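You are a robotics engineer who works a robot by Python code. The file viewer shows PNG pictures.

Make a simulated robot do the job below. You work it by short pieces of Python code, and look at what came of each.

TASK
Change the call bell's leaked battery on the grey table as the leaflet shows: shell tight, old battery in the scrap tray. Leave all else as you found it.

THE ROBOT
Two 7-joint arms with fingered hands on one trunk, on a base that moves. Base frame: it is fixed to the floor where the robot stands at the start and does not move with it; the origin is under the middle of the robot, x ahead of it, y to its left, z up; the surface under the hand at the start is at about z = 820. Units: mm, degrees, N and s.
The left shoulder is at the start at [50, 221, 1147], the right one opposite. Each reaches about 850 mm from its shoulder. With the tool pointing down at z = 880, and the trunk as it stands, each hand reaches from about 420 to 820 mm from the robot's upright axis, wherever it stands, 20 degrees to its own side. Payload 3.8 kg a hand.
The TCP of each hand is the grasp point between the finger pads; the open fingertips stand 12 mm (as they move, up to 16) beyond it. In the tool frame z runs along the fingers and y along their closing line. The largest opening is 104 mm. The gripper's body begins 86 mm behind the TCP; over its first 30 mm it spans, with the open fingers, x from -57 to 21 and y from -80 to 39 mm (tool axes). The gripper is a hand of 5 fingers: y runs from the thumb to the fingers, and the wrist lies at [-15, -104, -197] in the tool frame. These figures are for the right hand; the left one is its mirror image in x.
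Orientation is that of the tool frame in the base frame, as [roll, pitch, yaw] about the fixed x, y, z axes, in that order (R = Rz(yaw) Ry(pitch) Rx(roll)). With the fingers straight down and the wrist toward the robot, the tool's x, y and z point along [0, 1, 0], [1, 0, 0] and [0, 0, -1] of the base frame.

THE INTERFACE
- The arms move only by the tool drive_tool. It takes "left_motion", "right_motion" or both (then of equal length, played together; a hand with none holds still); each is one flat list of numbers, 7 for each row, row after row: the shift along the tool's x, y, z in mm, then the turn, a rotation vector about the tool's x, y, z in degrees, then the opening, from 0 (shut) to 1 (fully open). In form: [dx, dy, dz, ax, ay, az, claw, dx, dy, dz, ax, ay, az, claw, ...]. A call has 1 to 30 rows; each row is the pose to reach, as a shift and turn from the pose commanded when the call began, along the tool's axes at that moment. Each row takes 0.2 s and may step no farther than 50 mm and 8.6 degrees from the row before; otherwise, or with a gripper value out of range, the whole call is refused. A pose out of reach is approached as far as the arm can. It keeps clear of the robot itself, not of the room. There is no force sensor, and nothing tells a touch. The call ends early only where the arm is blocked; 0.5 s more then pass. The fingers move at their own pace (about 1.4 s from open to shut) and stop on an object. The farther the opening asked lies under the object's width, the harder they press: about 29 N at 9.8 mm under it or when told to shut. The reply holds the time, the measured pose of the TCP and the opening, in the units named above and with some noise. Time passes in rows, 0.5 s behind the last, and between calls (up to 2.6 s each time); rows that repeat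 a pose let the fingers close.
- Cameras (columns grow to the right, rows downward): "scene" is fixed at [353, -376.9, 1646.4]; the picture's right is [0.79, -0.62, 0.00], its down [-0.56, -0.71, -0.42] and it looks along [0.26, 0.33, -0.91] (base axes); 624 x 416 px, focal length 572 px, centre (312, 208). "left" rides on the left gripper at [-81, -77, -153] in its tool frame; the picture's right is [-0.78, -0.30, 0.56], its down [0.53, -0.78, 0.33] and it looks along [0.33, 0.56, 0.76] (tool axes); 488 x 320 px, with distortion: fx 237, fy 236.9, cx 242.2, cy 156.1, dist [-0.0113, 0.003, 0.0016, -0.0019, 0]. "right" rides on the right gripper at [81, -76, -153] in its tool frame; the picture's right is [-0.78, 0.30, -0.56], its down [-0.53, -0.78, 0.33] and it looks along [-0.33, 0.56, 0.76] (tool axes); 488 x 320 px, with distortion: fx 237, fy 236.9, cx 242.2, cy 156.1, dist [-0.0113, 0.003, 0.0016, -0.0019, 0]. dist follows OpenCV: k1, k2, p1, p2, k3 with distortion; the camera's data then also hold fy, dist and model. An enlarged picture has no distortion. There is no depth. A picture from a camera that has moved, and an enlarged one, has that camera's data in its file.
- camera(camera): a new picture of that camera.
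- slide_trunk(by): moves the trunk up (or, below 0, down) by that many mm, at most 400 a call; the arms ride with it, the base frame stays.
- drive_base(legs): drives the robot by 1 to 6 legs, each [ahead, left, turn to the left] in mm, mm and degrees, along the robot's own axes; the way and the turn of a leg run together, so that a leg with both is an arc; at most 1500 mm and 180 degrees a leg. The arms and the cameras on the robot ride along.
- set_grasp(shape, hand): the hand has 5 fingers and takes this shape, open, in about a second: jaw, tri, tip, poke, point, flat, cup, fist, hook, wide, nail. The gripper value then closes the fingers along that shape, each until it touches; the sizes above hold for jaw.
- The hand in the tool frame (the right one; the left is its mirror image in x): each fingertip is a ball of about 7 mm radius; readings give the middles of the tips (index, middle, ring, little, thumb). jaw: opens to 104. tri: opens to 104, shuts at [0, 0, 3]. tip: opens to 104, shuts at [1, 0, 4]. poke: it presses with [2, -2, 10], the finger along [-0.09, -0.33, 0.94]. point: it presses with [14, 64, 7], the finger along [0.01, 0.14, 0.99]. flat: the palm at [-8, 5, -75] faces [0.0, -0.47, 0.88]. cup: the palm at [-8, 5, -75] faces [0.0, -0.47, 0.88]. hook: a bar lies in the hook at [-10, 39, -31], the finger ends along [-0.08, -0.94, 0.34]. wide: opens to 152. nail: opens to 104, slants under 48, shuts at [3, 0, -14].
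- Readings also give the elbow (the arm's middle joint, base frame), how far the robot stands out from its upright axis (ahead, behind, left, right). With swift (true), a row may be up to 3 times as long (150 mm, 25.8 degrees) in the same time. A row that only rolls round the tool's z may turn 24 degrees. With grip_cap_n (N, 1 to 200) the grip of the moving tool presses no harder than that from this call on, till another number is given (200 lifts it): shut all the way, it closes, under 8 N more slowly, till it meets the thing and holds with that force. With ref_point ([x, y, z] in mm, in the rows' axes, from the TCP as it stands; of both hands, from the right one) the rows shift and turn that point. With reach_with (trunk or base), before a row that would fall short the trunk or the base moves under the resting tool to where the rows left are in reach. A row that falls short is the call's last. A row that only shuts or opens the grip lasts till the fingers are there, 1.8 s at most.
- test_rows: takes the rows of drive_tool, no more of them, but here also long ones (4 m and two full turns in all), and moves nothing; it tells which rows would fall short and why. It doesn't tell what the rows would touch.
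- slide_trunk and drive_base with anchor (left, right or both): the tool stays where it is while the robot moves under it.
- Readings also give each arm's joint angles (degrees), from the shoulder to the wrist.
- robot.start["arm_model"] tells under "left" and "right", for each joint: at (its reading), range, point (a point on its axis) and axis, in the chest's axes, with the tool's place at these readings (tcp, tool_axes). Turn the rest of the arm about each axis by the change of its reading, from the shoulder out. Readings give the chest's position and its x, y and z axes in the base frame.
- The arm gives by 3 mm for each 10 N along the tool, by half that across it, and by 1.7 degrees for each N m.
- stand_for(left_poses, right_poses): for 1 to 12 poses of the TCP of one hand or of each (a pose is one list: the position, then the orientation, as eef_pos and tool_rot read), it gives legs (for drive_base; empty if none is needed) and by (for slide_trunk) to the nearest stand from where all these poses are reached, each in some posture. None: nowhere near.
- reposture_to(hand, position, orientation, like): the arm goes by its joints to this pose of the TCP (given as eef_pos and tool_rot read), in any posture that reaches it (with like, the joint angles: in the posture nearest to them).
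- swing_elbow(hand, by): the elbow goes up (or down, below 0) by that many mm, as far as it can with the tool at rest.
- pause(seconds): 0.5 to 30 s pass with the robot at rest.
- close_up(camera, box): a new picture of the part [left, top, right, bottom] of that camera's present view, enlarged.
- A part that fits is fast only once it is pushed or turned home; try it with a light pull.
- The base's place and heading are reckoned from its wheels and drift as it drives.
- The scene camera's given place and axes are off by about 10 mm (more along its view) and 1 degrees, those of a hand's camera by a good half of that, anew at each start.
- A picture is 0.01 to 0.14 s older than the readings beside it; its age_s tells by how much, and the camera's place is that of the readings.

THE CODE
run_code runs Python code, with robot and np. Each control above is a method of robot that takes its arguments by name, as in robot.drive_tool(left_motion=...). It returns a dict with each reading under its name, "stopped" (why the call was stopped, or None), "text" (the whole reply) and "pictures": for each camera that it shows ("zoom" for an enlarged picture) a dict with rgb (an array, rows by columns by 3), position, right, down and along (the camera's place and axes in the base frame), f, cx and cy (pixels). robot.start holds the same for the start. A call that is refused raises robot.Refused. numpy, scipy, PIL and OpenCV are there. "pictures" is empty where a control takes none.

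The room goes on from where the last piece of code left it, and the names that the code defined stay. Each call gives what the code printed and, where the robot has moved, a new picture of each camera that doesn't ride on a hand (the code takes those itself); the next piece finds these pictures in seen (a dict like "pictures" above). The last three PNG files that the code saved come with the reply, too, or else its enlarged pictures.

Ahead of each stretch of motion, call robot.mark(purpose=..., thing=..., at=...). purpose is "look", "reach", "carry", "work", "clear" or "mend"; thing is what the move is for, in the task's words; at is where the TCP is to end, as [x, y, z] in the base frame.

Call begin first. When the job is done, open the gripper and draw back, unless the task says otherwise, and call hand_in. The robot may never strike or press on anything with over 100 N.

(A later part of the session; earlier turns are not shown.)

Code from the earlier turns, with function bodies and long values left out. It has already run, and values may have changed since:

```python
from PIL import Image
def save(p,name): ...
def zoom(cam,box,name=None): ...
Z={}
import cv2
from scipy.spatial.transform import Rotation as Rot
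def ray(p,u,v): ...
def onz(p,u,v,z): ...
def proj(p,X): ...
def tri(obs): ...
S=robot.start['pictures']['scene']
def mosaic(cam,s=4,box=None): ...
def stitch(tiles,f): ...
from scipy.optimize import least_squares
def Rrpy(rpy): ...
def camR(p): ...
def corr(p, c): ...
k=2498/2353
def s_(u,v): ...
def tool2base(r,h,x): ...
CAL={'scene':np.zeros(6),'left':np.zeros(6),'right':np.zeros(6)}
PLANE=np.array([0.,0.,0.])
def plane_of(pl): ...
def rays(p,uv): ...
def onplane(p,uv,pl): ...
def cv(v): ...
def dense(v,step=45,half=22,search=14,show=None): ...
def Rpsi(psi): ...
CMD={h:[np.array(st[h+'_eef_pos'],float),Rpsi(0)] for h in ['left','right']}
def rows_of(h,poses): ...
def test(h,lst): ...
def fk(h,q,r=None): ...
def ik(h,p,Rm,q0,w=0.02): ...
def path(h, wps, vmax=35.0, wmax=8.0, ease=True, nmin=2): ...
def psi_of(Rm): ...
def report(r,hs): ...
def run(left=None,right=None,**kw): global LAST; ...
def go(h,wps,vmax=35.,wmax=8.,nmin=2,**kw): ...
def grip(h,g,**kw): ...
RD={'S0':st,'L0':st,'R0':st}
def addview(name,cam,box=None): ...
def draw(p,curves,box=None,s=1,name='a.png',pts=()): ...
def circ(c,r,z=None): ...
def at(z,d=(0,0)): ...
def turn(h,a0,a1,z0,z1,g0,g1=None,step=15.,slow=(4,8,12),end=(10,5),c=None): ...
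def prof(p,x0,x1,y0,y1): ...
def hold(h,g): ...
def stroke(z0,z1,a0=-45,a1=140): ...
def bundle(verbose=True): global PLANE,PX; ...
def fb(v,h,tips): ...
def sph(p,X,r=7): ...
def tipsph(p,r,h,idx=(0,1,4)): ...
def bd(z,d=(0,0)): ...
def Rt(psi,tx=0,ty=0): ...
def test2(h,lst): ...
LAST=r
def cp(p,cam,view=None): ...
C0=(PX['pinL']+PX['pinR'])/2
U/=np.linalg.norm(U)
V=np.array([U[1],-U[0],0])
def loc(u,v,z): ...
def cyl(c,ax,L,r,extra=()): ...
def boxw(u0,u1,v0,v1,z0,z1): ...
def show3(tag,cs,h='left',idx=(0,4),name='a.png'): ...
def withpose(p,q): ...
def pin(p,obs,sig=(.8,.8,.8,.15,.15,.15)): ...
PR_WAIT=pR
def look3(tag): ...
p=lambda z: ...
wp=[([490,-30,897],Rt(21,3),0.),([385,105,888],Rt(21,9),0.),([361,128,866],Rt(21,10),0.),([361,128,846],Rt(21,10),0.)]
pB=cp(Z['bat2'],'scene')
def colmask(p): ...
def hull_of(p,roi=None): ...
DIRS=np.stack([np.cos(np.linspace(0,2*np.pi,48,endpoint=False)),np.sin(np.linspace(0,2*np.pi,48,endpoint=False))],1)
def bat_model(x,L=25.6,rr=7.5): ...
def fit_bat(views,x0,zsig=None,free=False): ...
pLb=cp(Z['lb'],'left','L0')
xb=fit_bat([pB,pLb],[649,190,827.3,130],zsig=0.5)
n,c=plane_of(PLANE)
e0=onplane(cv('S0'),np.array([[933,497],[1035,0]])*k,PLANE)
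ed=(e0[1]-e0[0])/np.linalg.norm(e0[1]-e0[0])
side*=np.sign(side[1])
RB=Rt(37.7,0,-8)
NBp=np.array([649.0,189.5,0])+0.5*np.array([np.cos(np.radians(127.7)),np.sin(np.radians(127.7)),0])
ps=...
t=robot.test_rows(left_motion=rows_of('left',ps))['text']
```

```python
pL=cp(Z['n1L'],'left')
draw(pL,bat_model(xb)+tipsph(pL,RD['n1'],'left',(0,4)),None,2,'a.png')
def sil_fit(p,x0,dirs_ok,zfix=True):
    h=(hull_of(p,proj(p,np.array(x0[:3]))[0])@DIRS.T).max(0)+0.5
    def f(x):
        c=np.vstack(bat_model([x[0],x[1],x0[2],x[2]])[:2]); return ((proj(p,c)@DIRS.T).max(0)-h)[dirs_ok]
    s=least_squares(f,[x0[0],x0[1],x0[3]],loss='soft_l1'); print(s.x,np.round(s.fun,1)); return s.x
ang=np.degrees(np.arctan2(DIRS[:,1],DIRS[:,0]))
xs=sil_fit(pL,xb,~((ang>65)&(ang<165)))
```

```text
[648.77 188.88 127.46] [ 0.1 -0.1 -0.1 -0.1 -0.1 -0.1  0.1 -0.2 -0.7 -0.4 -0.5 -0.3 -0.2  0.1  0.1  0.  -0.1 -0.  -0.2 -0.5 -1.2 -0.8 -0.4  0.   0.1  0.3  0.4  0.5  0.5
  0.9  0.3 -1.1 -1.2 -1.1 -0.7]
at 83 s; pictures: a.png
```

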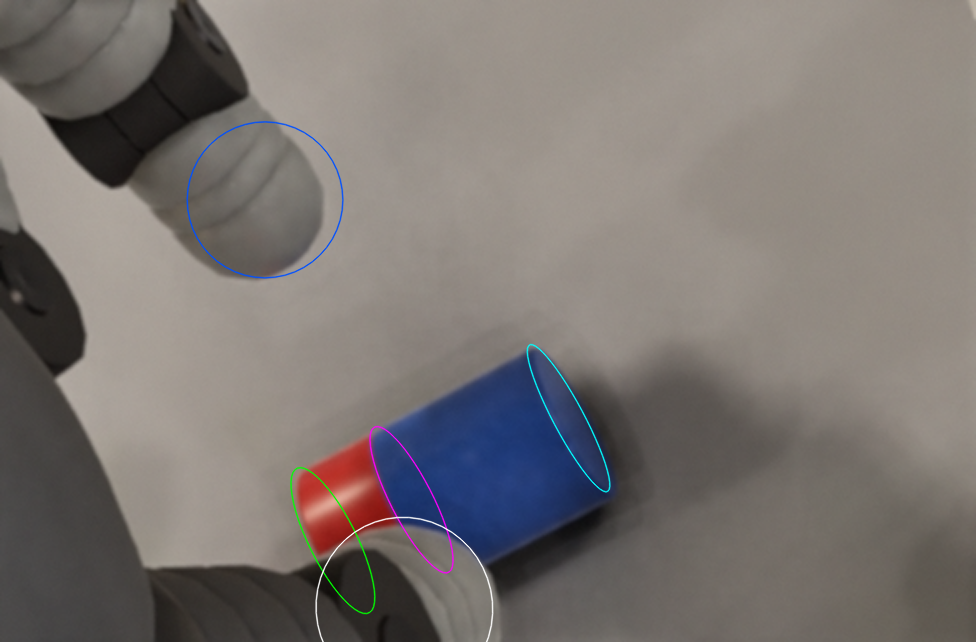

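```python
robot.mark(purpose='reach',thing='new battery',at=[647.0,189.3,833])
P_=lambda z:np.array([647.0,189.3,z])
r=run(left=[(P_(z),RB,g) for z,g in ((852,.24),(843,.22),(836,.21),(833,.21))]+[(P_(833),RB,0.)],grip_cap_n=9)
print(r['left_fingertips'])
Z['n2L']=zoom('left',[220,155,302,209],'a.png'); RD['n2']=LAST
robot.mark(purpose='carry',thing='new battery',at=[647,189.3,853])
r=run(left=[(P_(z),RB,0.) for z in (836,841,848,853)])
print(r['left_fingertips'])
Z['n3L']=zoom('left',[220,155,302,209],'b.png'); RD['n3']=LAST; Z['n3S']=zoom('scene',[200,30,304,99],'c.png')
```

```text
left t 85.7 pos [646.7 189.5 832.9] err [-0.3  0.2 -0.1] psi 37.7 rerr [ 0.04 -0.22  0.03] w 7.3 stopped None
[[-1.3, 10.5, 5.1], [9.7, -3.7, -53.1], [23.5, -8.0, -60.0], [35.9, -7.9, -65.5], [0.7, -14.0, 3.0]]
left t 86.8 pos [646.3 189.4 852.8] err [-0.7  0.1 -0.2] psi 37.7 rerr [ 0.04 -0.22  0.03] w 9.5 stopped None
[[-1.3, 10.9, 4.0], [8.8, -3.1, -59.3], [24.9, -5.6, -64.9], [37.3, -6.6, -71.1], [0.7, -14.0, 3.0]]
at 87 s; pictures: scene, a.png, b.png, c.png
```

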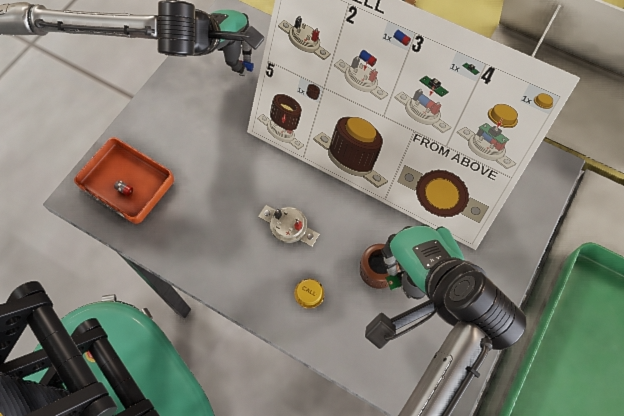

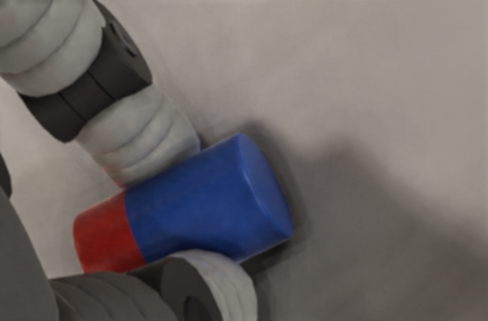

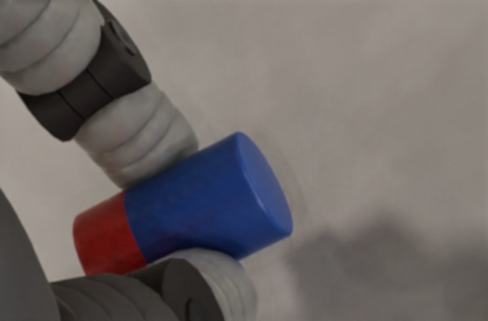

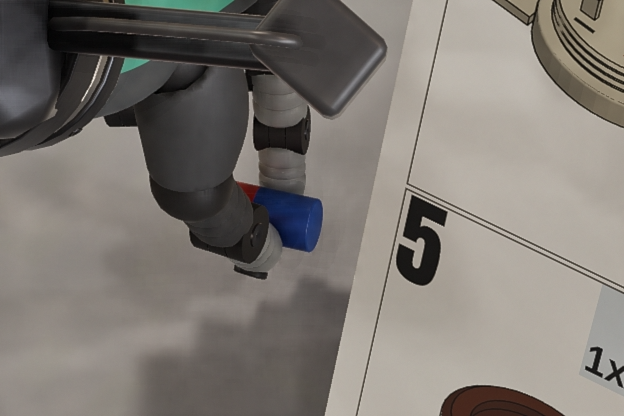

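```python
LB=onplane(cv('S0'),np.array([[933,497],[1795,941],[2189,292]])*k,PLANE)
ex=(LB[1]-LB[0]); Wd=np.linalg.norm(ex); ex/=Wd; ey=LB[2]-LB[1]; Hh=np.linalg.norm(ey); ey/=Hh
def leafdist(X):
    d=np.atleast_2d(X)-LB[0]; a=np.clip(d@ex,0,Wd); b=np.clip(d@ey,0,Hh); return np.linalg.norm(d-np.outer(a,ex)-np.outer(b,ey),axis=1)
def clear(h,ps):
    s=1 if h=='left' else -1
    pts=np.array([[0,25,0,12],[0,-25,0,12],[0,42,-30,12],[s*15,30,-60,25],[s*40,20,-65,22],[0,-35,-60,22],[s*10,-20,-100,45],[s*15,-70,-150,48],[s*15,-104,-197,62],[-s*86,-85,-164,28]])
    D=np.array([leafdist(p+pts[:,:3]@Rm.T)-pts[:,3] for p,Rm,g in ps]); print('leaflet clearance',D.min(0).round())
PP=np.array([490,25.])
RP=Rt(-150,0,-8)
wp=[([610,180,868],Rt(28,0,-8),0.),([535,140,880],Rt(-15,0,-8),0.),([492,70,880],Rt(-85,0,-8),0.),([490,25,858],Rt(-143,0,-8),0.),([490,25,842],RP,0.)]
ps=path('left',wp,vmax=30,wmax=8)+[(np.array([490,25,z]),RP,0.) for z in (836,832.5)]
clear('left',ps); print(len(ps))
t=robot.test_rows(left_motion=rows_of('left',ps[:30]))['text']; print(t)
test2('left',[(w[0],w[1]) for w in wp]+[(np.array([490,25,832.5]),RP)])
```

```text
leaflet clearance [42. 59. 37. 47. 50. 48. 45. 53. 32. 59.]
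27
left hand would fall short: row 24, 25, 26, 27 (row 24: joint 6, 7 at its end (1 is at the shoulder); short by 4.0 mm and 115.0 degrees; another posture of the arm reaches the last pose; with reach_with the robot looks for a place from which the rows are in reach)
left fingertips at the last pose, as now bent (base frame): [[479.0, 21.0, 829.0], [500.0, 12.0, 890.0], [510.0, -2.0, 894.0], [517.0, -12.0, 898.0], [501.0, 32.0, 830.0]]
left hand would fall short: row 4, 5, 6 (row 4: joint 6, 7 at its end (1 is at the shoulder); short by 20.0 mm and 118.0 degrees; another posture of the arm reaches the last pose; with reach_with the robot looks for a place from which the rows are in reach)
at 87 s; pictures: scene
```

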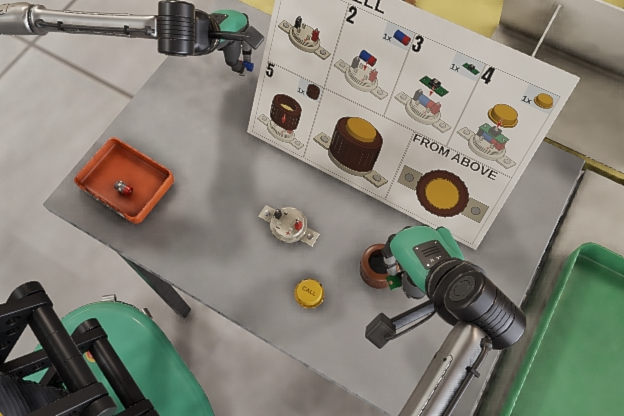

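```python
def rows_of(h,poses):
    p0,R0=CMD[h]; out=[]; prev=np.zeros(3)
    for p,Rm,g in poses:
        v=Rot.from_matrix(R0.T@Rm).as_rotvec(degrees=True); a=np.linalg.norm(v)
        if a>90:
            v2=v*(a-360)/a
            if np.linalg.norm(v2-prev)<np.linalg.norm(v-prev): v=v2
        prev=v; out+=list(R0.T@(np.array(p)-p0))+list(v)+[float(g)]
    return [float(x) for x in out]
print(robot.test_rows(left_motion=rows_of('left',ps))['text'])
q=np.array(LAST['left_joint angles'])
for p_,Rm,g in ps[::3]+ps[-1:]:
    q,e=ik('left',p_,Rm,q); print(round(psi_of(Rm)),q.round(),round(e,1),fk('left',q)[2][3].round())
```

```text
every row is in reach
left fingertips at the last pose, as now bent (base frame): [[479.0, 21.0, 829.0], [500.0, 12.0, 890.0], [510.0, -2.0, 894.0], [517.0, -12.0, 898.0], [501.0, 32.0, 830.0]]
34 [ 73.  39. -71.  89.  35. -80.  86.] 0.0 [ 277.  382. 1052.]
11 [ 72.  50. -71. 106.  42. -71.  71.] 0.0 [ 241.  429. 1063.]
-12 [ 71.  56. -71. 111.  54. -59.  48.] 0.0 [ 221.  448. 1071.]
-36 [ 71.  55. -70. 108.  72. -54.  17.] 0.0 [ 223.  446. 1069.]
-59 [ 70.  50. -67. 101.  88. -60. -13.] 0.0 [ 240.  428. 1058.]
-83 [ 71.  41. -66.  91.  99. -71. -39.] 0.0 [ 270.  391. 1050.]
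-107 [ 75.  29. -67.  77. 104. -85. -61.] 0.0 [ 302.  339. 1051.]
-130 [ 79.  16. -72.  61. 105. -97. -83.] 0.0 [ 326.  278. 1061.]
-150 [  81.    7.  -78.   48.  104. -105. -104.] 0.0 [ 333.  228. 1068.]
-150 [  81.    7.  -79.   47.  105. -104. -105.] 0.0 [ 333.  226. 1066.]
at 87 s; pictures: scene
```

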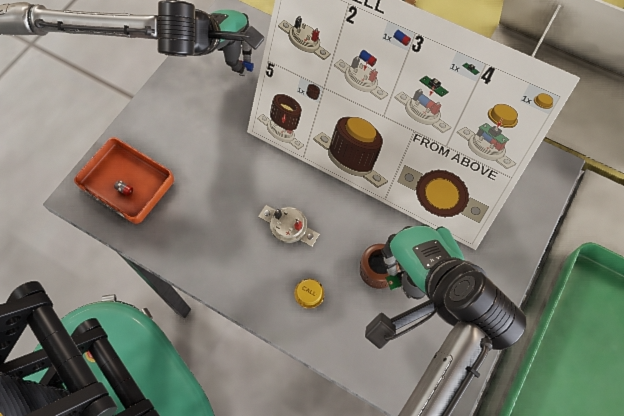

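```python
robot.mark(purpose='carry',thing='new battery',at=[490,25,832.5])
r=run(left=ps); print(r['left_fingertips'],r['left_joint angles'])
Z['n4L']=zoom('left',[220,155,302,209],'a.png'); RD['n4']=LAST
u,v=proj(corr(S,CAL['scene']),[490,25,830])[0]; BOXP=[u-52,v-35,u+52,v+34]; Z['n4S']=zoom('scene',BOXP,'b.png')
```

```text
left t 92.6 pos [488.6  24.7 832.6] err [-1.4 -0.3  0.1] psi -150.0 rerr [ 0.09  0.05 -0.  ] w 9.6 stopped None
[[-1.3, 10.9, 4.0], [8.8, -3.1, -59.3], [24.9, -5.6, -64.9], [37.3, -6.6, -71.1], [0.7, -14.0, 3.0]] [81.1, 7.2, -79.7, 48.1, 104.9, -103.5, -104.7]
at 93 s; pictures: scene, a.png, b.png
```

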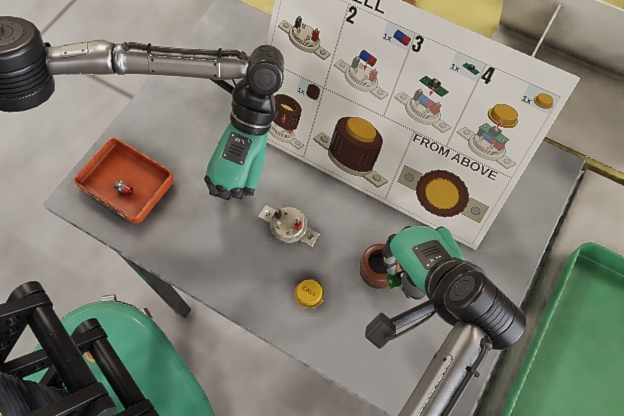

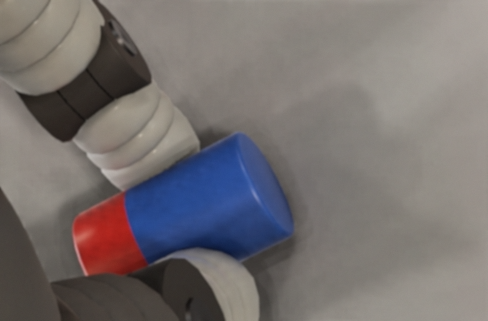

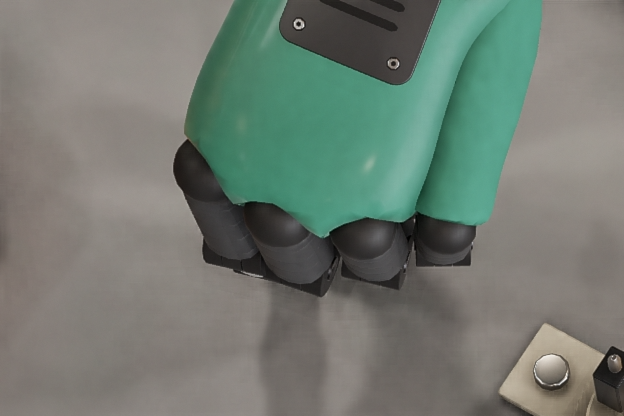

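```python
robot.mark(purpose='reach',thing='new battery',at=[489,25,833])
r=grip('left',0.24)
Z['n5L']=zoom('left',[220,155,302,209],'a.png'); RD['n5']=LAST
ps=path('left',[([490,25,856],Rt(-146,0,-6),0.26),([489,25,862],Rt(-120),0.26)],vmax=12,wmax=8,ease=False)
ps+=turn('left',-120,30,862,860,0.26,step=20,slow=(14,),end=(13,6),c=(489,25))
t=robot.test_rows(left_motion=rows_of('left',ps))['text']; print(t)
if t.startswith('every'):
    r=run(left=ps); print(r['left_fingertips'],r['left_joint angles'])
    Z['n6L']=zoom('left',[215,150,317,217],'b.png'); RD['n6']=LAST; Z['n6S']=zoom('scene',BOXP,'c.png')
```

```text
left t 94.3 pos [488.4  24.8 832.6] err [-1.6 -0.2  0.1] psi -150.0 rerr [0.04 0.14 0.01] w 22.9 stopped None
every row is in reach
left fingertips at the last pose, as now bent (base frame): [[505.0, 35.0, 857.0], [480.0, 30.0, 909.0], [469.0, 43.0, 917.0], [463.0, 52.0, 923.0], [470.0, 14.0, 858.0]]
left t 97.7 pos [488.2  24.7 859.7] err [-0.8 -0.3 -0.3] psi 29.8 rerr [-0.16 -0.32 -0.2 ] w 24.5 stopped None
[[-0.5, 21.5, 4.3], [7.8, -3.4, -47.4], [25.7, -7.0, -55.0], [36.6, -7.8, -61.4], [-0.5, -20.8, 3.2]] [67.8, 21.3, -74.8, 106.1, 26.2, -109.1, 98.7]
at 98 s; pictures: scene, a.png, b.png, c.png
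```

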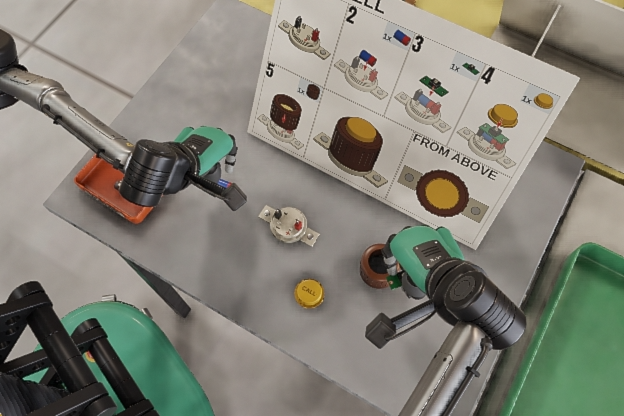

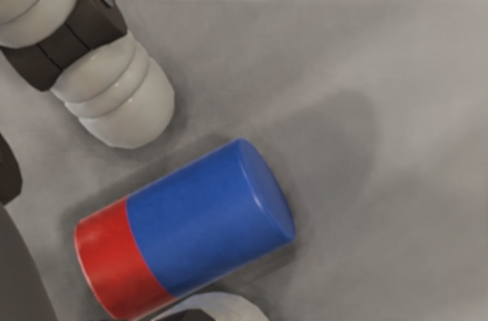

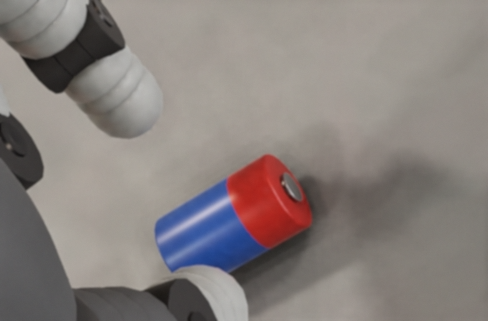

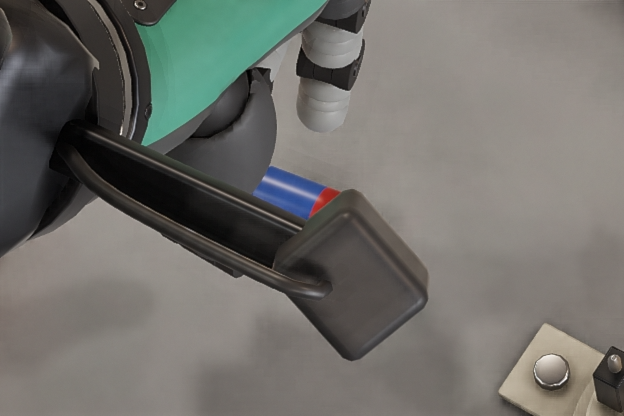

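```python
pL=cp(Z['n6L'],'left')
xs=sil_fit(pL,[489,25,827.3,-60],~((ang>70)&(ang<125)))
xs2=sil_fit(cp(Z['n5L'],'left'),[489,25,827.3,-60],~((ang>60)&(ang<125)))
# old battery in the hand (o8): red section in three views
def redhull(p,seed):
    red,_=colmask(p); m=cv2.morphologyEx(red.astype(np.uint8),cv2.MORPH_OPEN,np.ones((3,3),np.uint8))
    n,lab=cv2.connectedComponents(m); m=(lab==lab[seed[1],seed[0]]).astype(np.uint8)
    return cv2.convexHull(max(cv2.findContours(m,cv2.RETR_EXTERNAL,cv2.CHAIN_APPROX_NONE)[0],key=len))[:,0]+.5
def bat5(x):
    th,ph=np.radians(x[3:5]); ax=np.array([np.cos(th)*np.cos(ph),np.sin(th)*np.cos(ph),np.sin(ph)]); return cyl(x[:3],ax,25.6,7.5,(12.8-8.7,))
def fit5(items,x0):
    def f(x):
        c=bat5(x); o=[]
        for p,h,ok,part in items:
            cc=np.vstack([c[0],c[2]] if part=='red' else c[:2]); o.append(((proj(p,cc)@DIRS.T).max(0)-(h@DIRS.T).max(0)-.5)[ok])
        return np.concatenate(o+[[x[4]/4.]])
    s=least_squares(f,np.array(x0,float),loss='soft_l1'); x=s.x
    print('u,v,z',np.array([(x[:3]-C0)@U,(x[:3]-C0)@V,x[2]]),'heading err',round(x[3]+69.04,1),'pitch',round(x[4],1),'rms',np.sqrt(np.mean(s.fun**2)).round(2)); return x
f_=488/732
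pL8=pin(cp(Z['o8L'],'left'),[('pinR',506*f_,254*f_)]); pR8=pin(withpose(Z['o8R'],PR_WAIT),[('plus',238*f_,413*f_),('minus',210*f_,297*f_),('pinR',436*f_,373*f_)]); pS8=cp(Z['o8S'],'scene')
okL=~((ang>85)&(ang<150)); okR=~((ang>150)|(ang<-110)); okS=(ang>-100)&(ang<110)
x8=fit5([(pL8,redhull(pL8,(200,180)),okL,'red'),(pR8,redhull(pR8,(305,125)),okR,'red'),(pS8,redhull(pS8,(305,235)),okS,'red')],list(loc(0.3,1,872))+[-69,0])
ims=[cv2.resize(draw(p,bat5(x8),None,1.5,None),(732,481)) for p in (pL8,pR8)]
Image.fromarray(np.hstack(ims)).save('a.png')
def intool(r,X): return Rrpy(r['left_tool_rot']).T@(np.array(X)-r['left_eef_pos'])
print('old in tool',intool(RD['o8'],x8[:3]))
```

```text
[489.28  28.88 -62.1 ] [-0.2 -0.4 -0.3 -0.1 -0.  -0.2 -0.3 -0.5 -0.7  1.5  1.6 -0.2 -1.1 -1.3 -1.5 -0.9 -1.  -0.4 -0.5 -0.2  0.1  0.3  0.5  0.8  0.6 -2.  -2.1 -1.5 -0.9
 -0.  -0.1 -0.1  0.1  0.4  0.6  0.6  0.3 -1.2 -1.3 -1.3 -1. ]
[488.07  27.92 -61.85] [-1.3 -1.1 -0.7 -0.8 -0.6 -0.6 -0.8 -0.9 -1.  -4.  -3.1 -2.7 -2.5 -0.8 -0.9 -1.8 -2.  -1.8 -1.2 -0.9 -0.5 -0.  -0.1  0.2  0.2 -2.5 -1.9 -1.5 -1.1
 -0.9 -0.5 -0.3 -0.1 -0.2 -0.2 -0.2 -0.5 -1.3 -1.4 -1.3]
pin [-0.52 -0.55  0.14  0.07 -0.07 -0.  ] base shift [0.56 0.38 0.36] res [-0.11 -0.12]
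pin [ 0.14  0.14 -0.03  0.   -0.02  0.05] base shift [ 0.14 -0.14  0.06] res [-0.1  -0.8  -0.35 -0.17  0.47  0.97]
u,v,z [  1.4    0.95 872.56] heading err -0.6 pitch 0.8 rms 1.02
old in tool [0.2  0.81 6.04]
at 98 s; pictures: a.png
```

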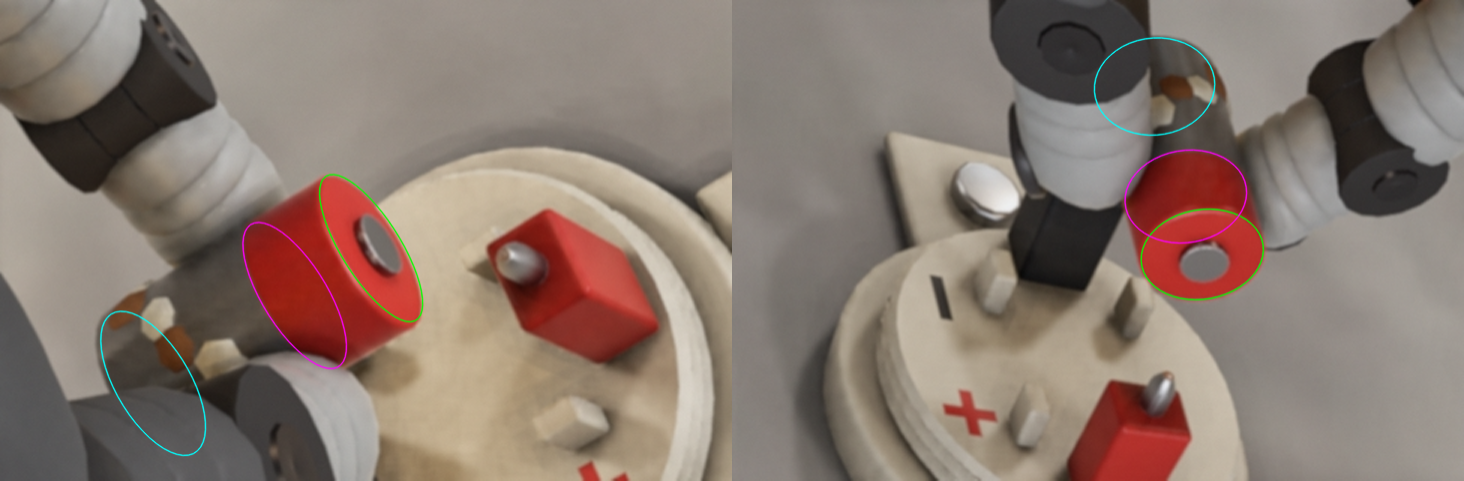

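```python
robot.mark(purpose='reach',thing='new battery',at=[489.4,28.7,833.5])
P_=lambda z:np.array([489.4,28.7,z])
r=run(left=[(np.array([489.3,27.5,853]),Rpsi(28.7),.25)]+[(P_(z),Rpsi(28),g) for z,g in ((843,.22),(836,.21),(833.5,.21))]+[(P_(833.5),Rpsi(28),0.)],grip_cap_n=10)
print(r['left_fingertips'])
Z['n7L']=zoom('left',[220,155,302,209]); RD['n7']=LAST
robot.mark(purpose='carry',thing='new battery',at=[527.7,-88,873])
r=run(left=[(P_(z),Rpsi(28),0.) for z in (837,844,852)])
print(r['left_fingertips'])
Z['n8L']=zoom('left',[220,155,302,209]); RD['n8']=LAST
ims=[cv2.resize(np.array(Z[x]['rgb']),(732,481),interpolation=cv2.INTER_CUBIC) for x in ('n8L','o8L')]
Image.fromarray(np.hstack(ims)).save('a.png')
```

```text
left t 100.1 pos [489.2  28.3 833.9] err [-0.2 -0.4  0.4] psi 28.2 rerr [ 0.01 -0.22  0.2 ] w 7.4 stopped None
[[-1.1, 10.1, 4.3], [8.2, -4.0, -53.5], [25.3, -6.6, -60.7], [36.5, -8.0, -67.7], [1.5, -13.9, 3.6]]
left t 101.2 pos [487.8  27.9 852. ] err [-1.6 -0.8  0. ] psi 28.2 rerr [ 0.01 -0.22  0.2 ] w 7.0 stopped None
[[-1.1, 10.1, 4.3], [7.8, -3.4, -57.0], [24.9, -3.5, -66.3], [37.6, -5.6, -70.9], [1.5, -13.9, 3.6]]
at 101 s; pictures: scene, a.png
```

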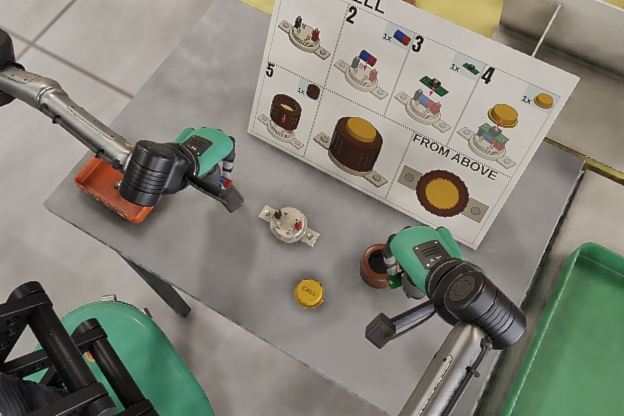

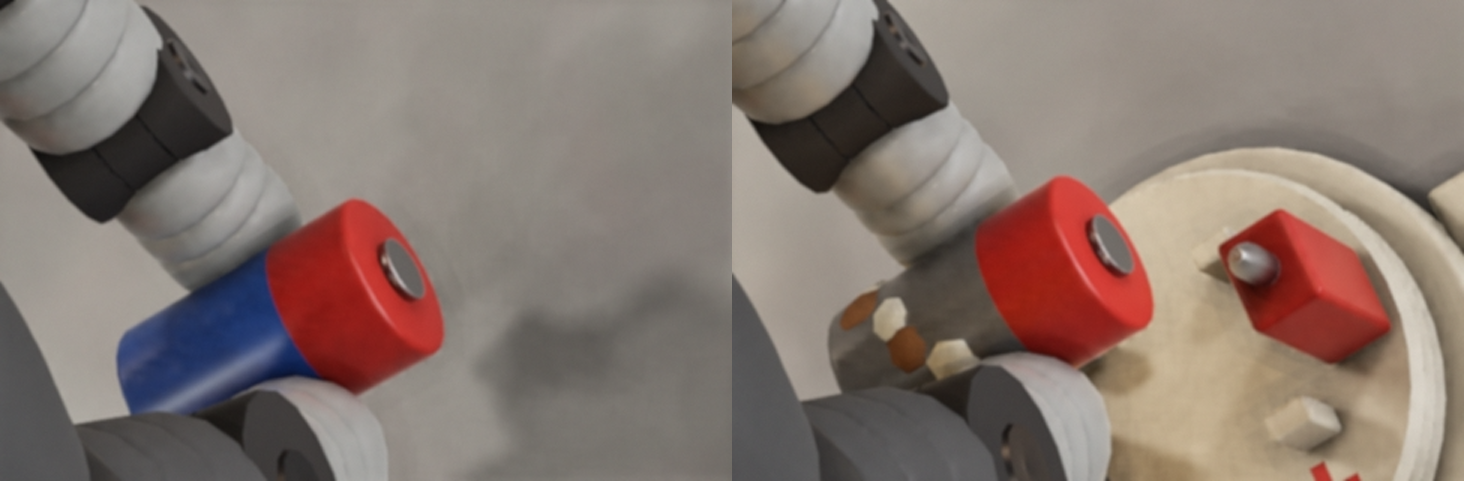

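```python
robot.mark(purpose='carry',thing='new battery',at=[529.5,-87,869])
UV=[0.6,2.0]
r=go('left',[([494,12,880],27,0.),(loc(12,2,888),22,0.),(loc(*UV,880),21.3,0.),(loc(*UV,869),21.3,0.)],vmax=24)
print(r['left_fingertips'])
look3('p1')
```

```text
left t 103.2 pos [528.5 -86.5 869.2] err [-0.84  0.49  0.2 ] psi 21.4 rerr [ 0.04 -0.09  0.1 ] w 7.0 stopped None
[[-1.1, 10.1, 4.3], [7.8, -3.4, -57.0], [24.9, -3.5, -66.3], [37.6, -5.6, -70.9], [1.5, -13.9, 3.6]]
at 103 s; pictures: scene, a.png
```

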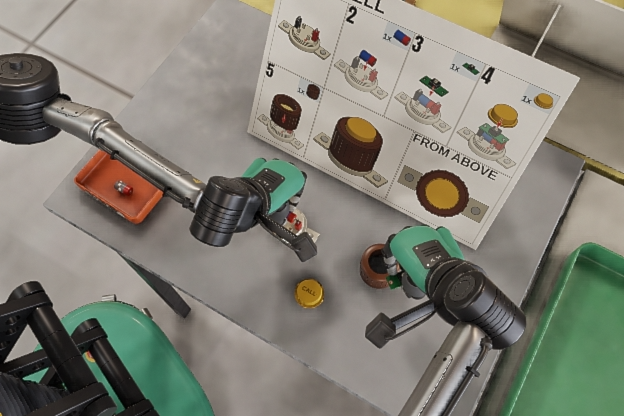

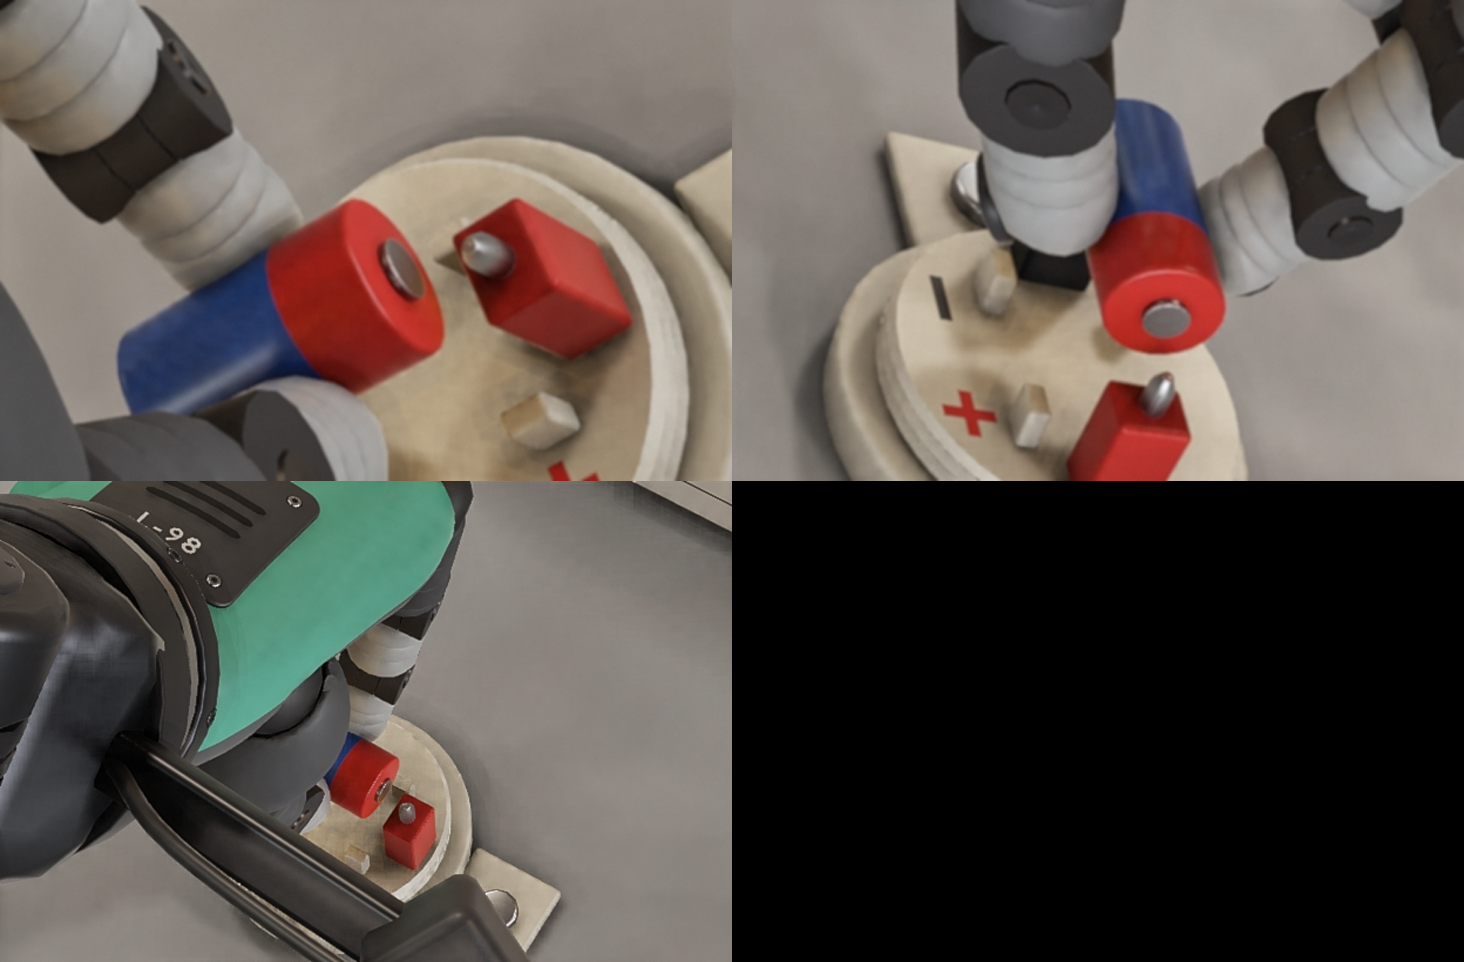

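```python
pL1=pin(cp(Z['p1L'],'left'),[('pinR',472*f_,243*f_)]); pR1=pin(withpose(Z['p1R'],PR_WAIT),[('plus',237*f_,413*f_),('minus',209*f_,297*f_),('pinR',435*f_,373*f_)]); pS1=cp(Z['p1S'],'scene')
hL=hull_of(pL1,np.array([190,200]))
okLf=(ang>150)|(ang<-60)
x1=fit5([(pL1,redhull(pL1,(215,195)),okL,'red'),(pR1,redhull(pR1,(280,165)),okR,'red'),(pS1,redhull(pS1,(305,250)),okS,'red')],list(loc(0.3,0,863))+[-69,0])
# seated old battery, from its first pictures
pS0=cv('Sold'); pL0=cp(Z['oldL'],'left','L1'); pR0=cv('oldR')
def cut(p,poly):
    q=dict(p); im=np.array(p['rgb']).copy(); cv2.fillPoly(im,[np.array(poly,np.int32)],(128,128,128)); q['rgb']=im; return q
print(proj(pS0,np.vstack(bat5(list(loc(0.5,0,843.3))+[-69.04,0])[2][::12])))
ims=[cv2.resize(draw(p,bat5(x1),None,1.5,None),(732,481)) for p in (pL1,pR1)]
xo=list(loc(0.5,0,843.4))+[-69.04,0]
i1=draw(pS0,bat5(xo),[190,130,400,290],3.486,None)[:481,:732]; i2=draw(pL0,bat5(xo),[140,50,384,260],3,None)[:481,:732]
Image.fromarray(np.vstack([np.hstack(ims),np.hstack([i1,i2])])).save('a.png')
```

```text
pin [-0.27 -0.48  0.09  0.06 -0.03 -0.  ] base shift [0.47 0.16 0.24] res [-0.06 -0.1 ]
pin [ 0.2   0.13 -0.02  0.   -0.01  0.05] base shift [ 0.19 -0.13  0.08] res [-0.09 -0.79 -0.35 -0.17  0.49  0.97]
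u,v,z [  1.13  -0.02 862.58] heading err -0.8 pitch -1.0 rms 1.04
[[285.52 241.78]
 [302.   229.5 ]
 [315.85 195.29]
 [299.44 207.26]
 [285.52 241.78]]
at 103 s; pictures: a.png
```

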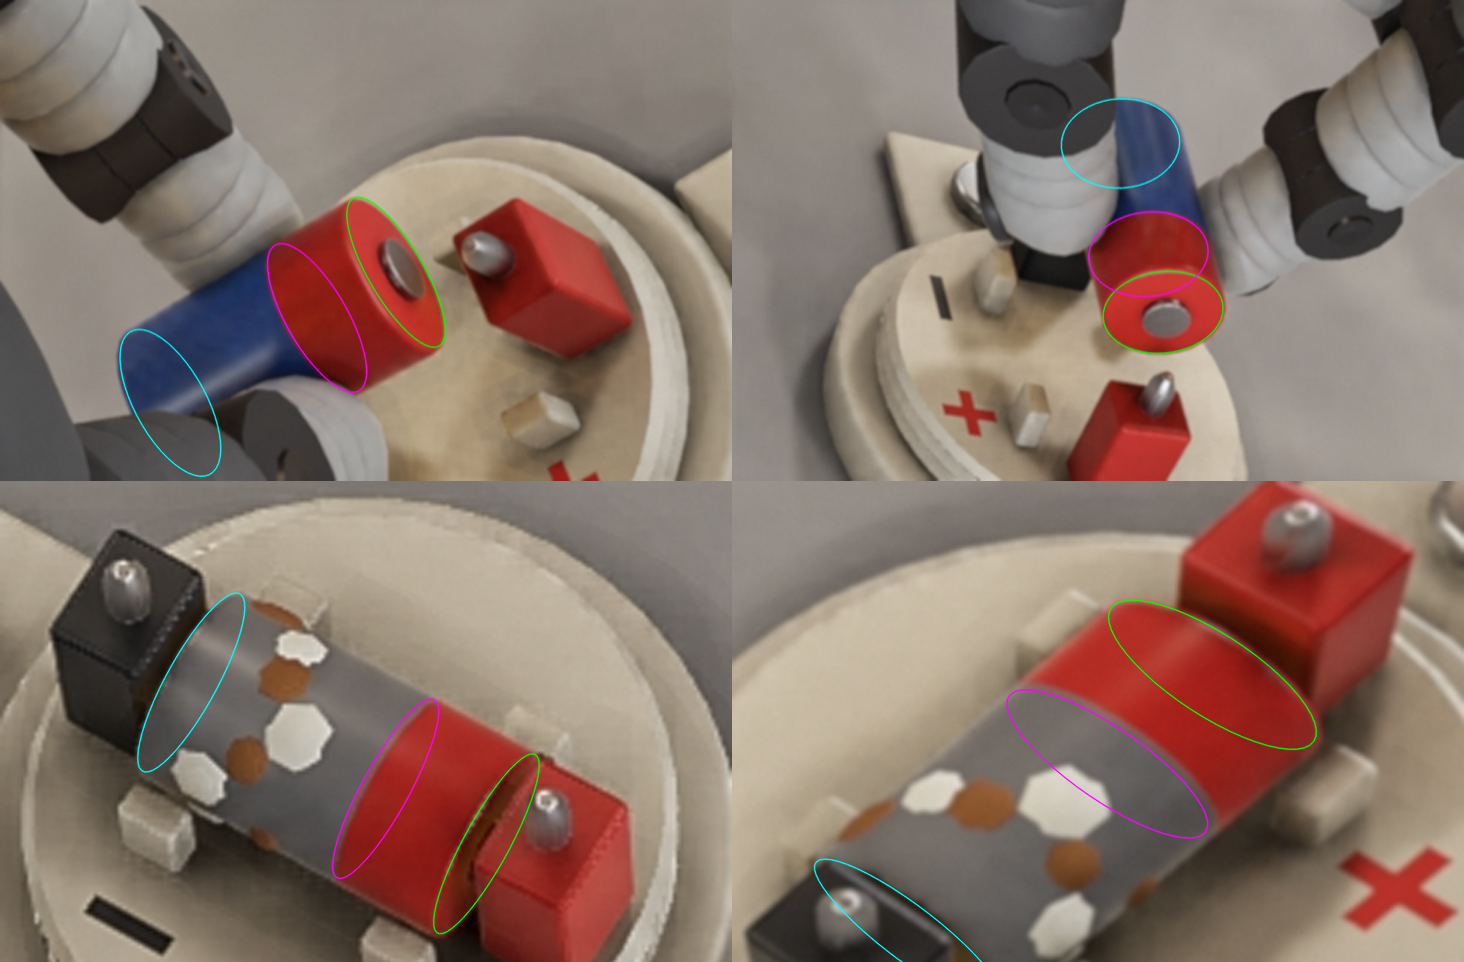

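```python
UV=[-0.1,2.0]
r=run(left=[(loc(*UV,z),Rpsi(21.8),0.) for z in (867.5,864.5,861,857.5,855)])
look3('p2')
pL2=pin(cp(Z['p2L'],'left'),[]); pR2=withpose(Z['p2R'],pR1)
```

```text
left t 104.6 pos [529.3 -86.9 854.6] err [-0.29  0.75 -0.4 ] psi 21.9 rerr [ 0.07 -0.19  0.1 ] w 7.0 stopped None
pin [0. 0. 0. 0. 0. 0.] base shift [0. 0. 0.] res []
at 105 s; pictures: scene, a.png
```

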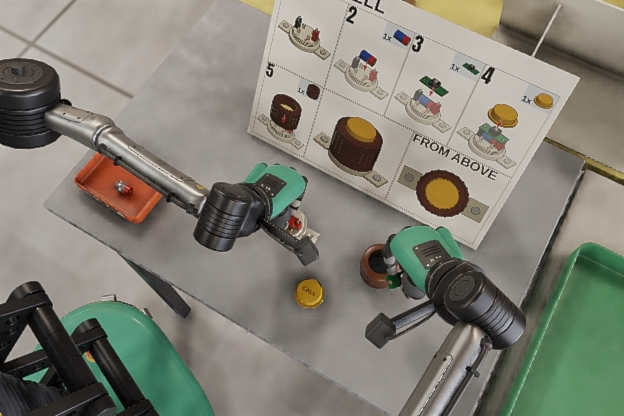

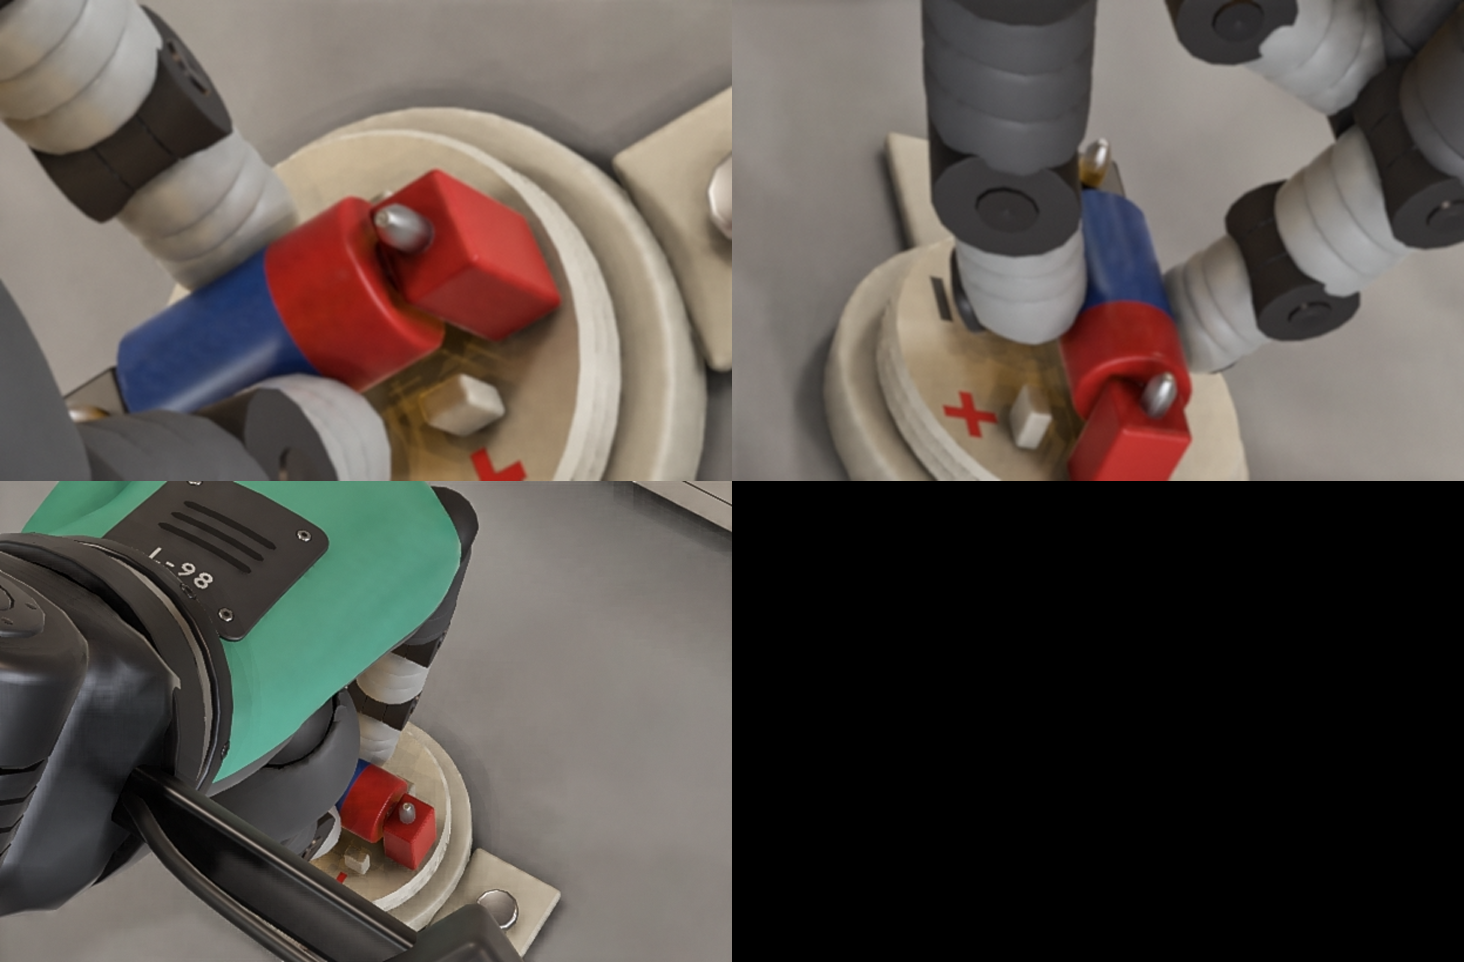

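```python
robot.mark(purpose='work',thing='new battery',at=[529.5,-87.6,846.5])
r=run(left=[(loc(*UV,z),Rpsi(21.8),0.) for z in (852.5,850,848,846.5,846.5)])
print(r['left_fingertips'])
look3('p3')
```

```text
left t 105.7 pos [528.9 -87.4 849.9] err [-0.69  0.25  3.4 ] psi 21.9 rerr [ 0.02 -0.32  0.1 ] w 7.0 stopped None
[[-1.1, 10.1, 4.3], [7.8, -3.4, -57.0], [24.9, -3.5, -66.3], [37.6, -5.6, -70.9], [1.5, -13.9, 3.6]]
at 106 s; pictures: scene, a.png
```

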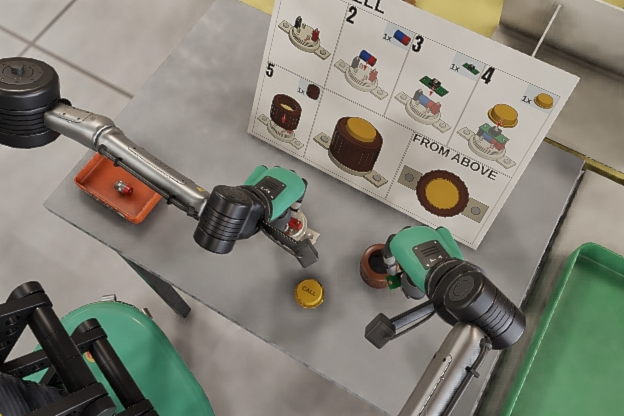

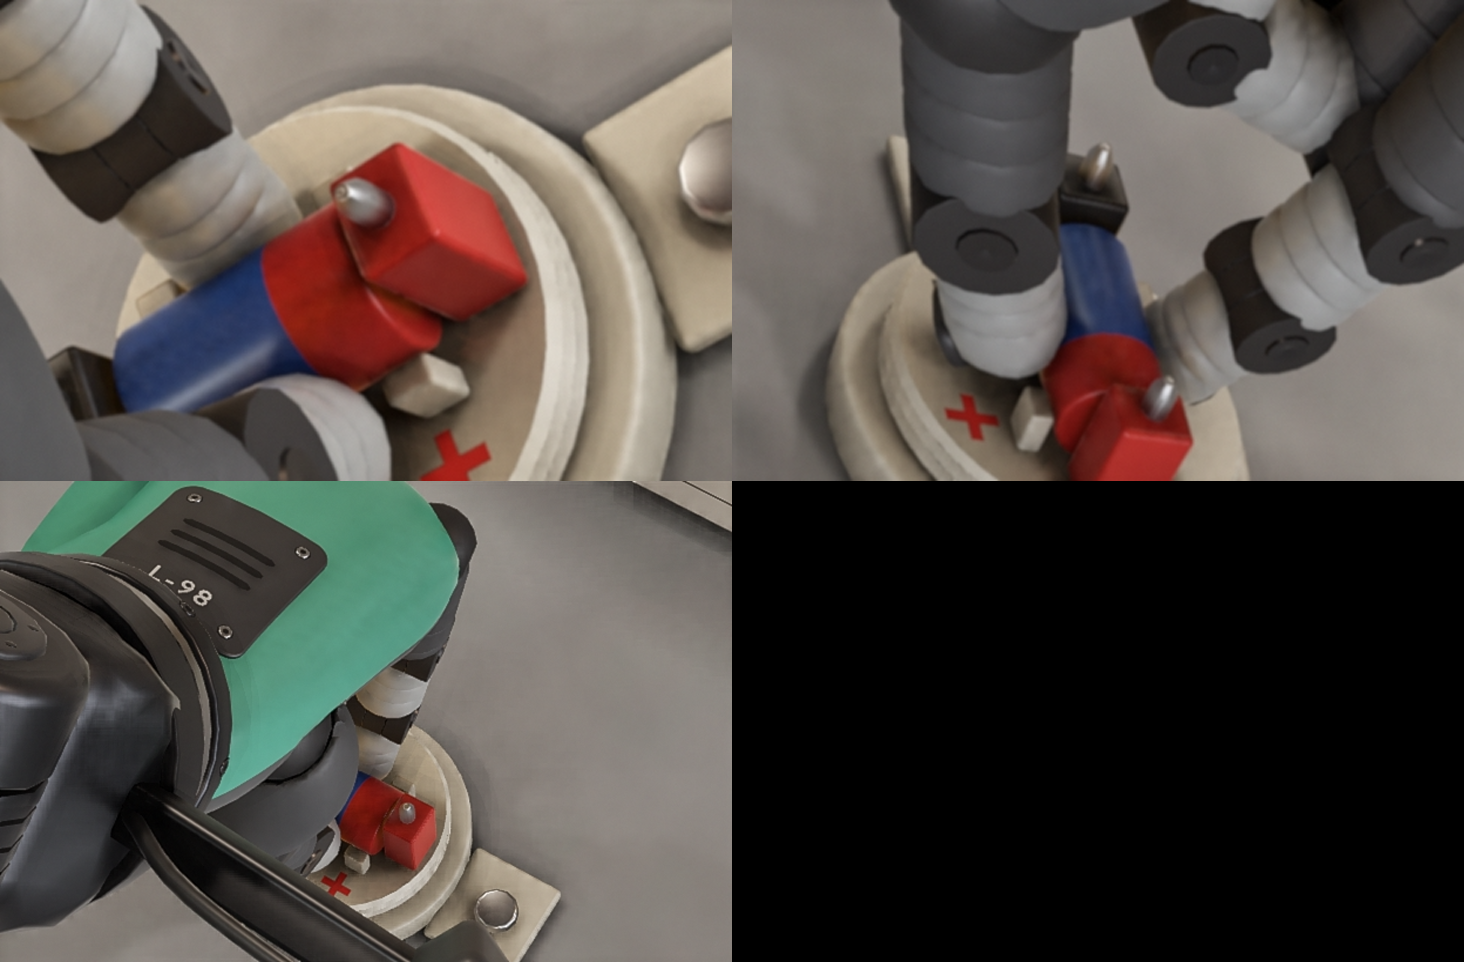

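```python
r=run(left=[(loc(*UV,z),Rpsi(21.8),0.) for z in (849,851.3,851.3)])
look3('p4')
def meas(tag):
    # red band edge against the plus sign, in the right camera
    p=Z[tag+'R']; red,blue=colmask(p)
    col=np.array(p['rgb'])[:,245:256].astype(float).mean(1); d=col[:,0]-col[:,2]; ys=np.arange(190,240); y=ys[np.argmax(np.diff(d[190:241]))]
    w=np.diff(d)[y-2:y+3]; y=(np.arange(y-2,y+3)@w)/w.sum()
    m=red[250:300,135:180]; yy,xx=np.nonzero(m); return round(y-(yy.mean()+250),2)
for t in ['o1','o3','p2','p3','p4']: print(t,meas(t))
```

```text
left t 106.5 pos [528.3 -86.4 851.5] err [-1.29  1.25  0.2 ] psi 21.9 rerr [ 0.04 -0.09  0.1 ] w 6.9 stopped None
o1 -59.29
o3 -58.98
p2 -75.1
p3 -56.06
p4 -60.01
at 107 s; pictures: scene, a.png
```

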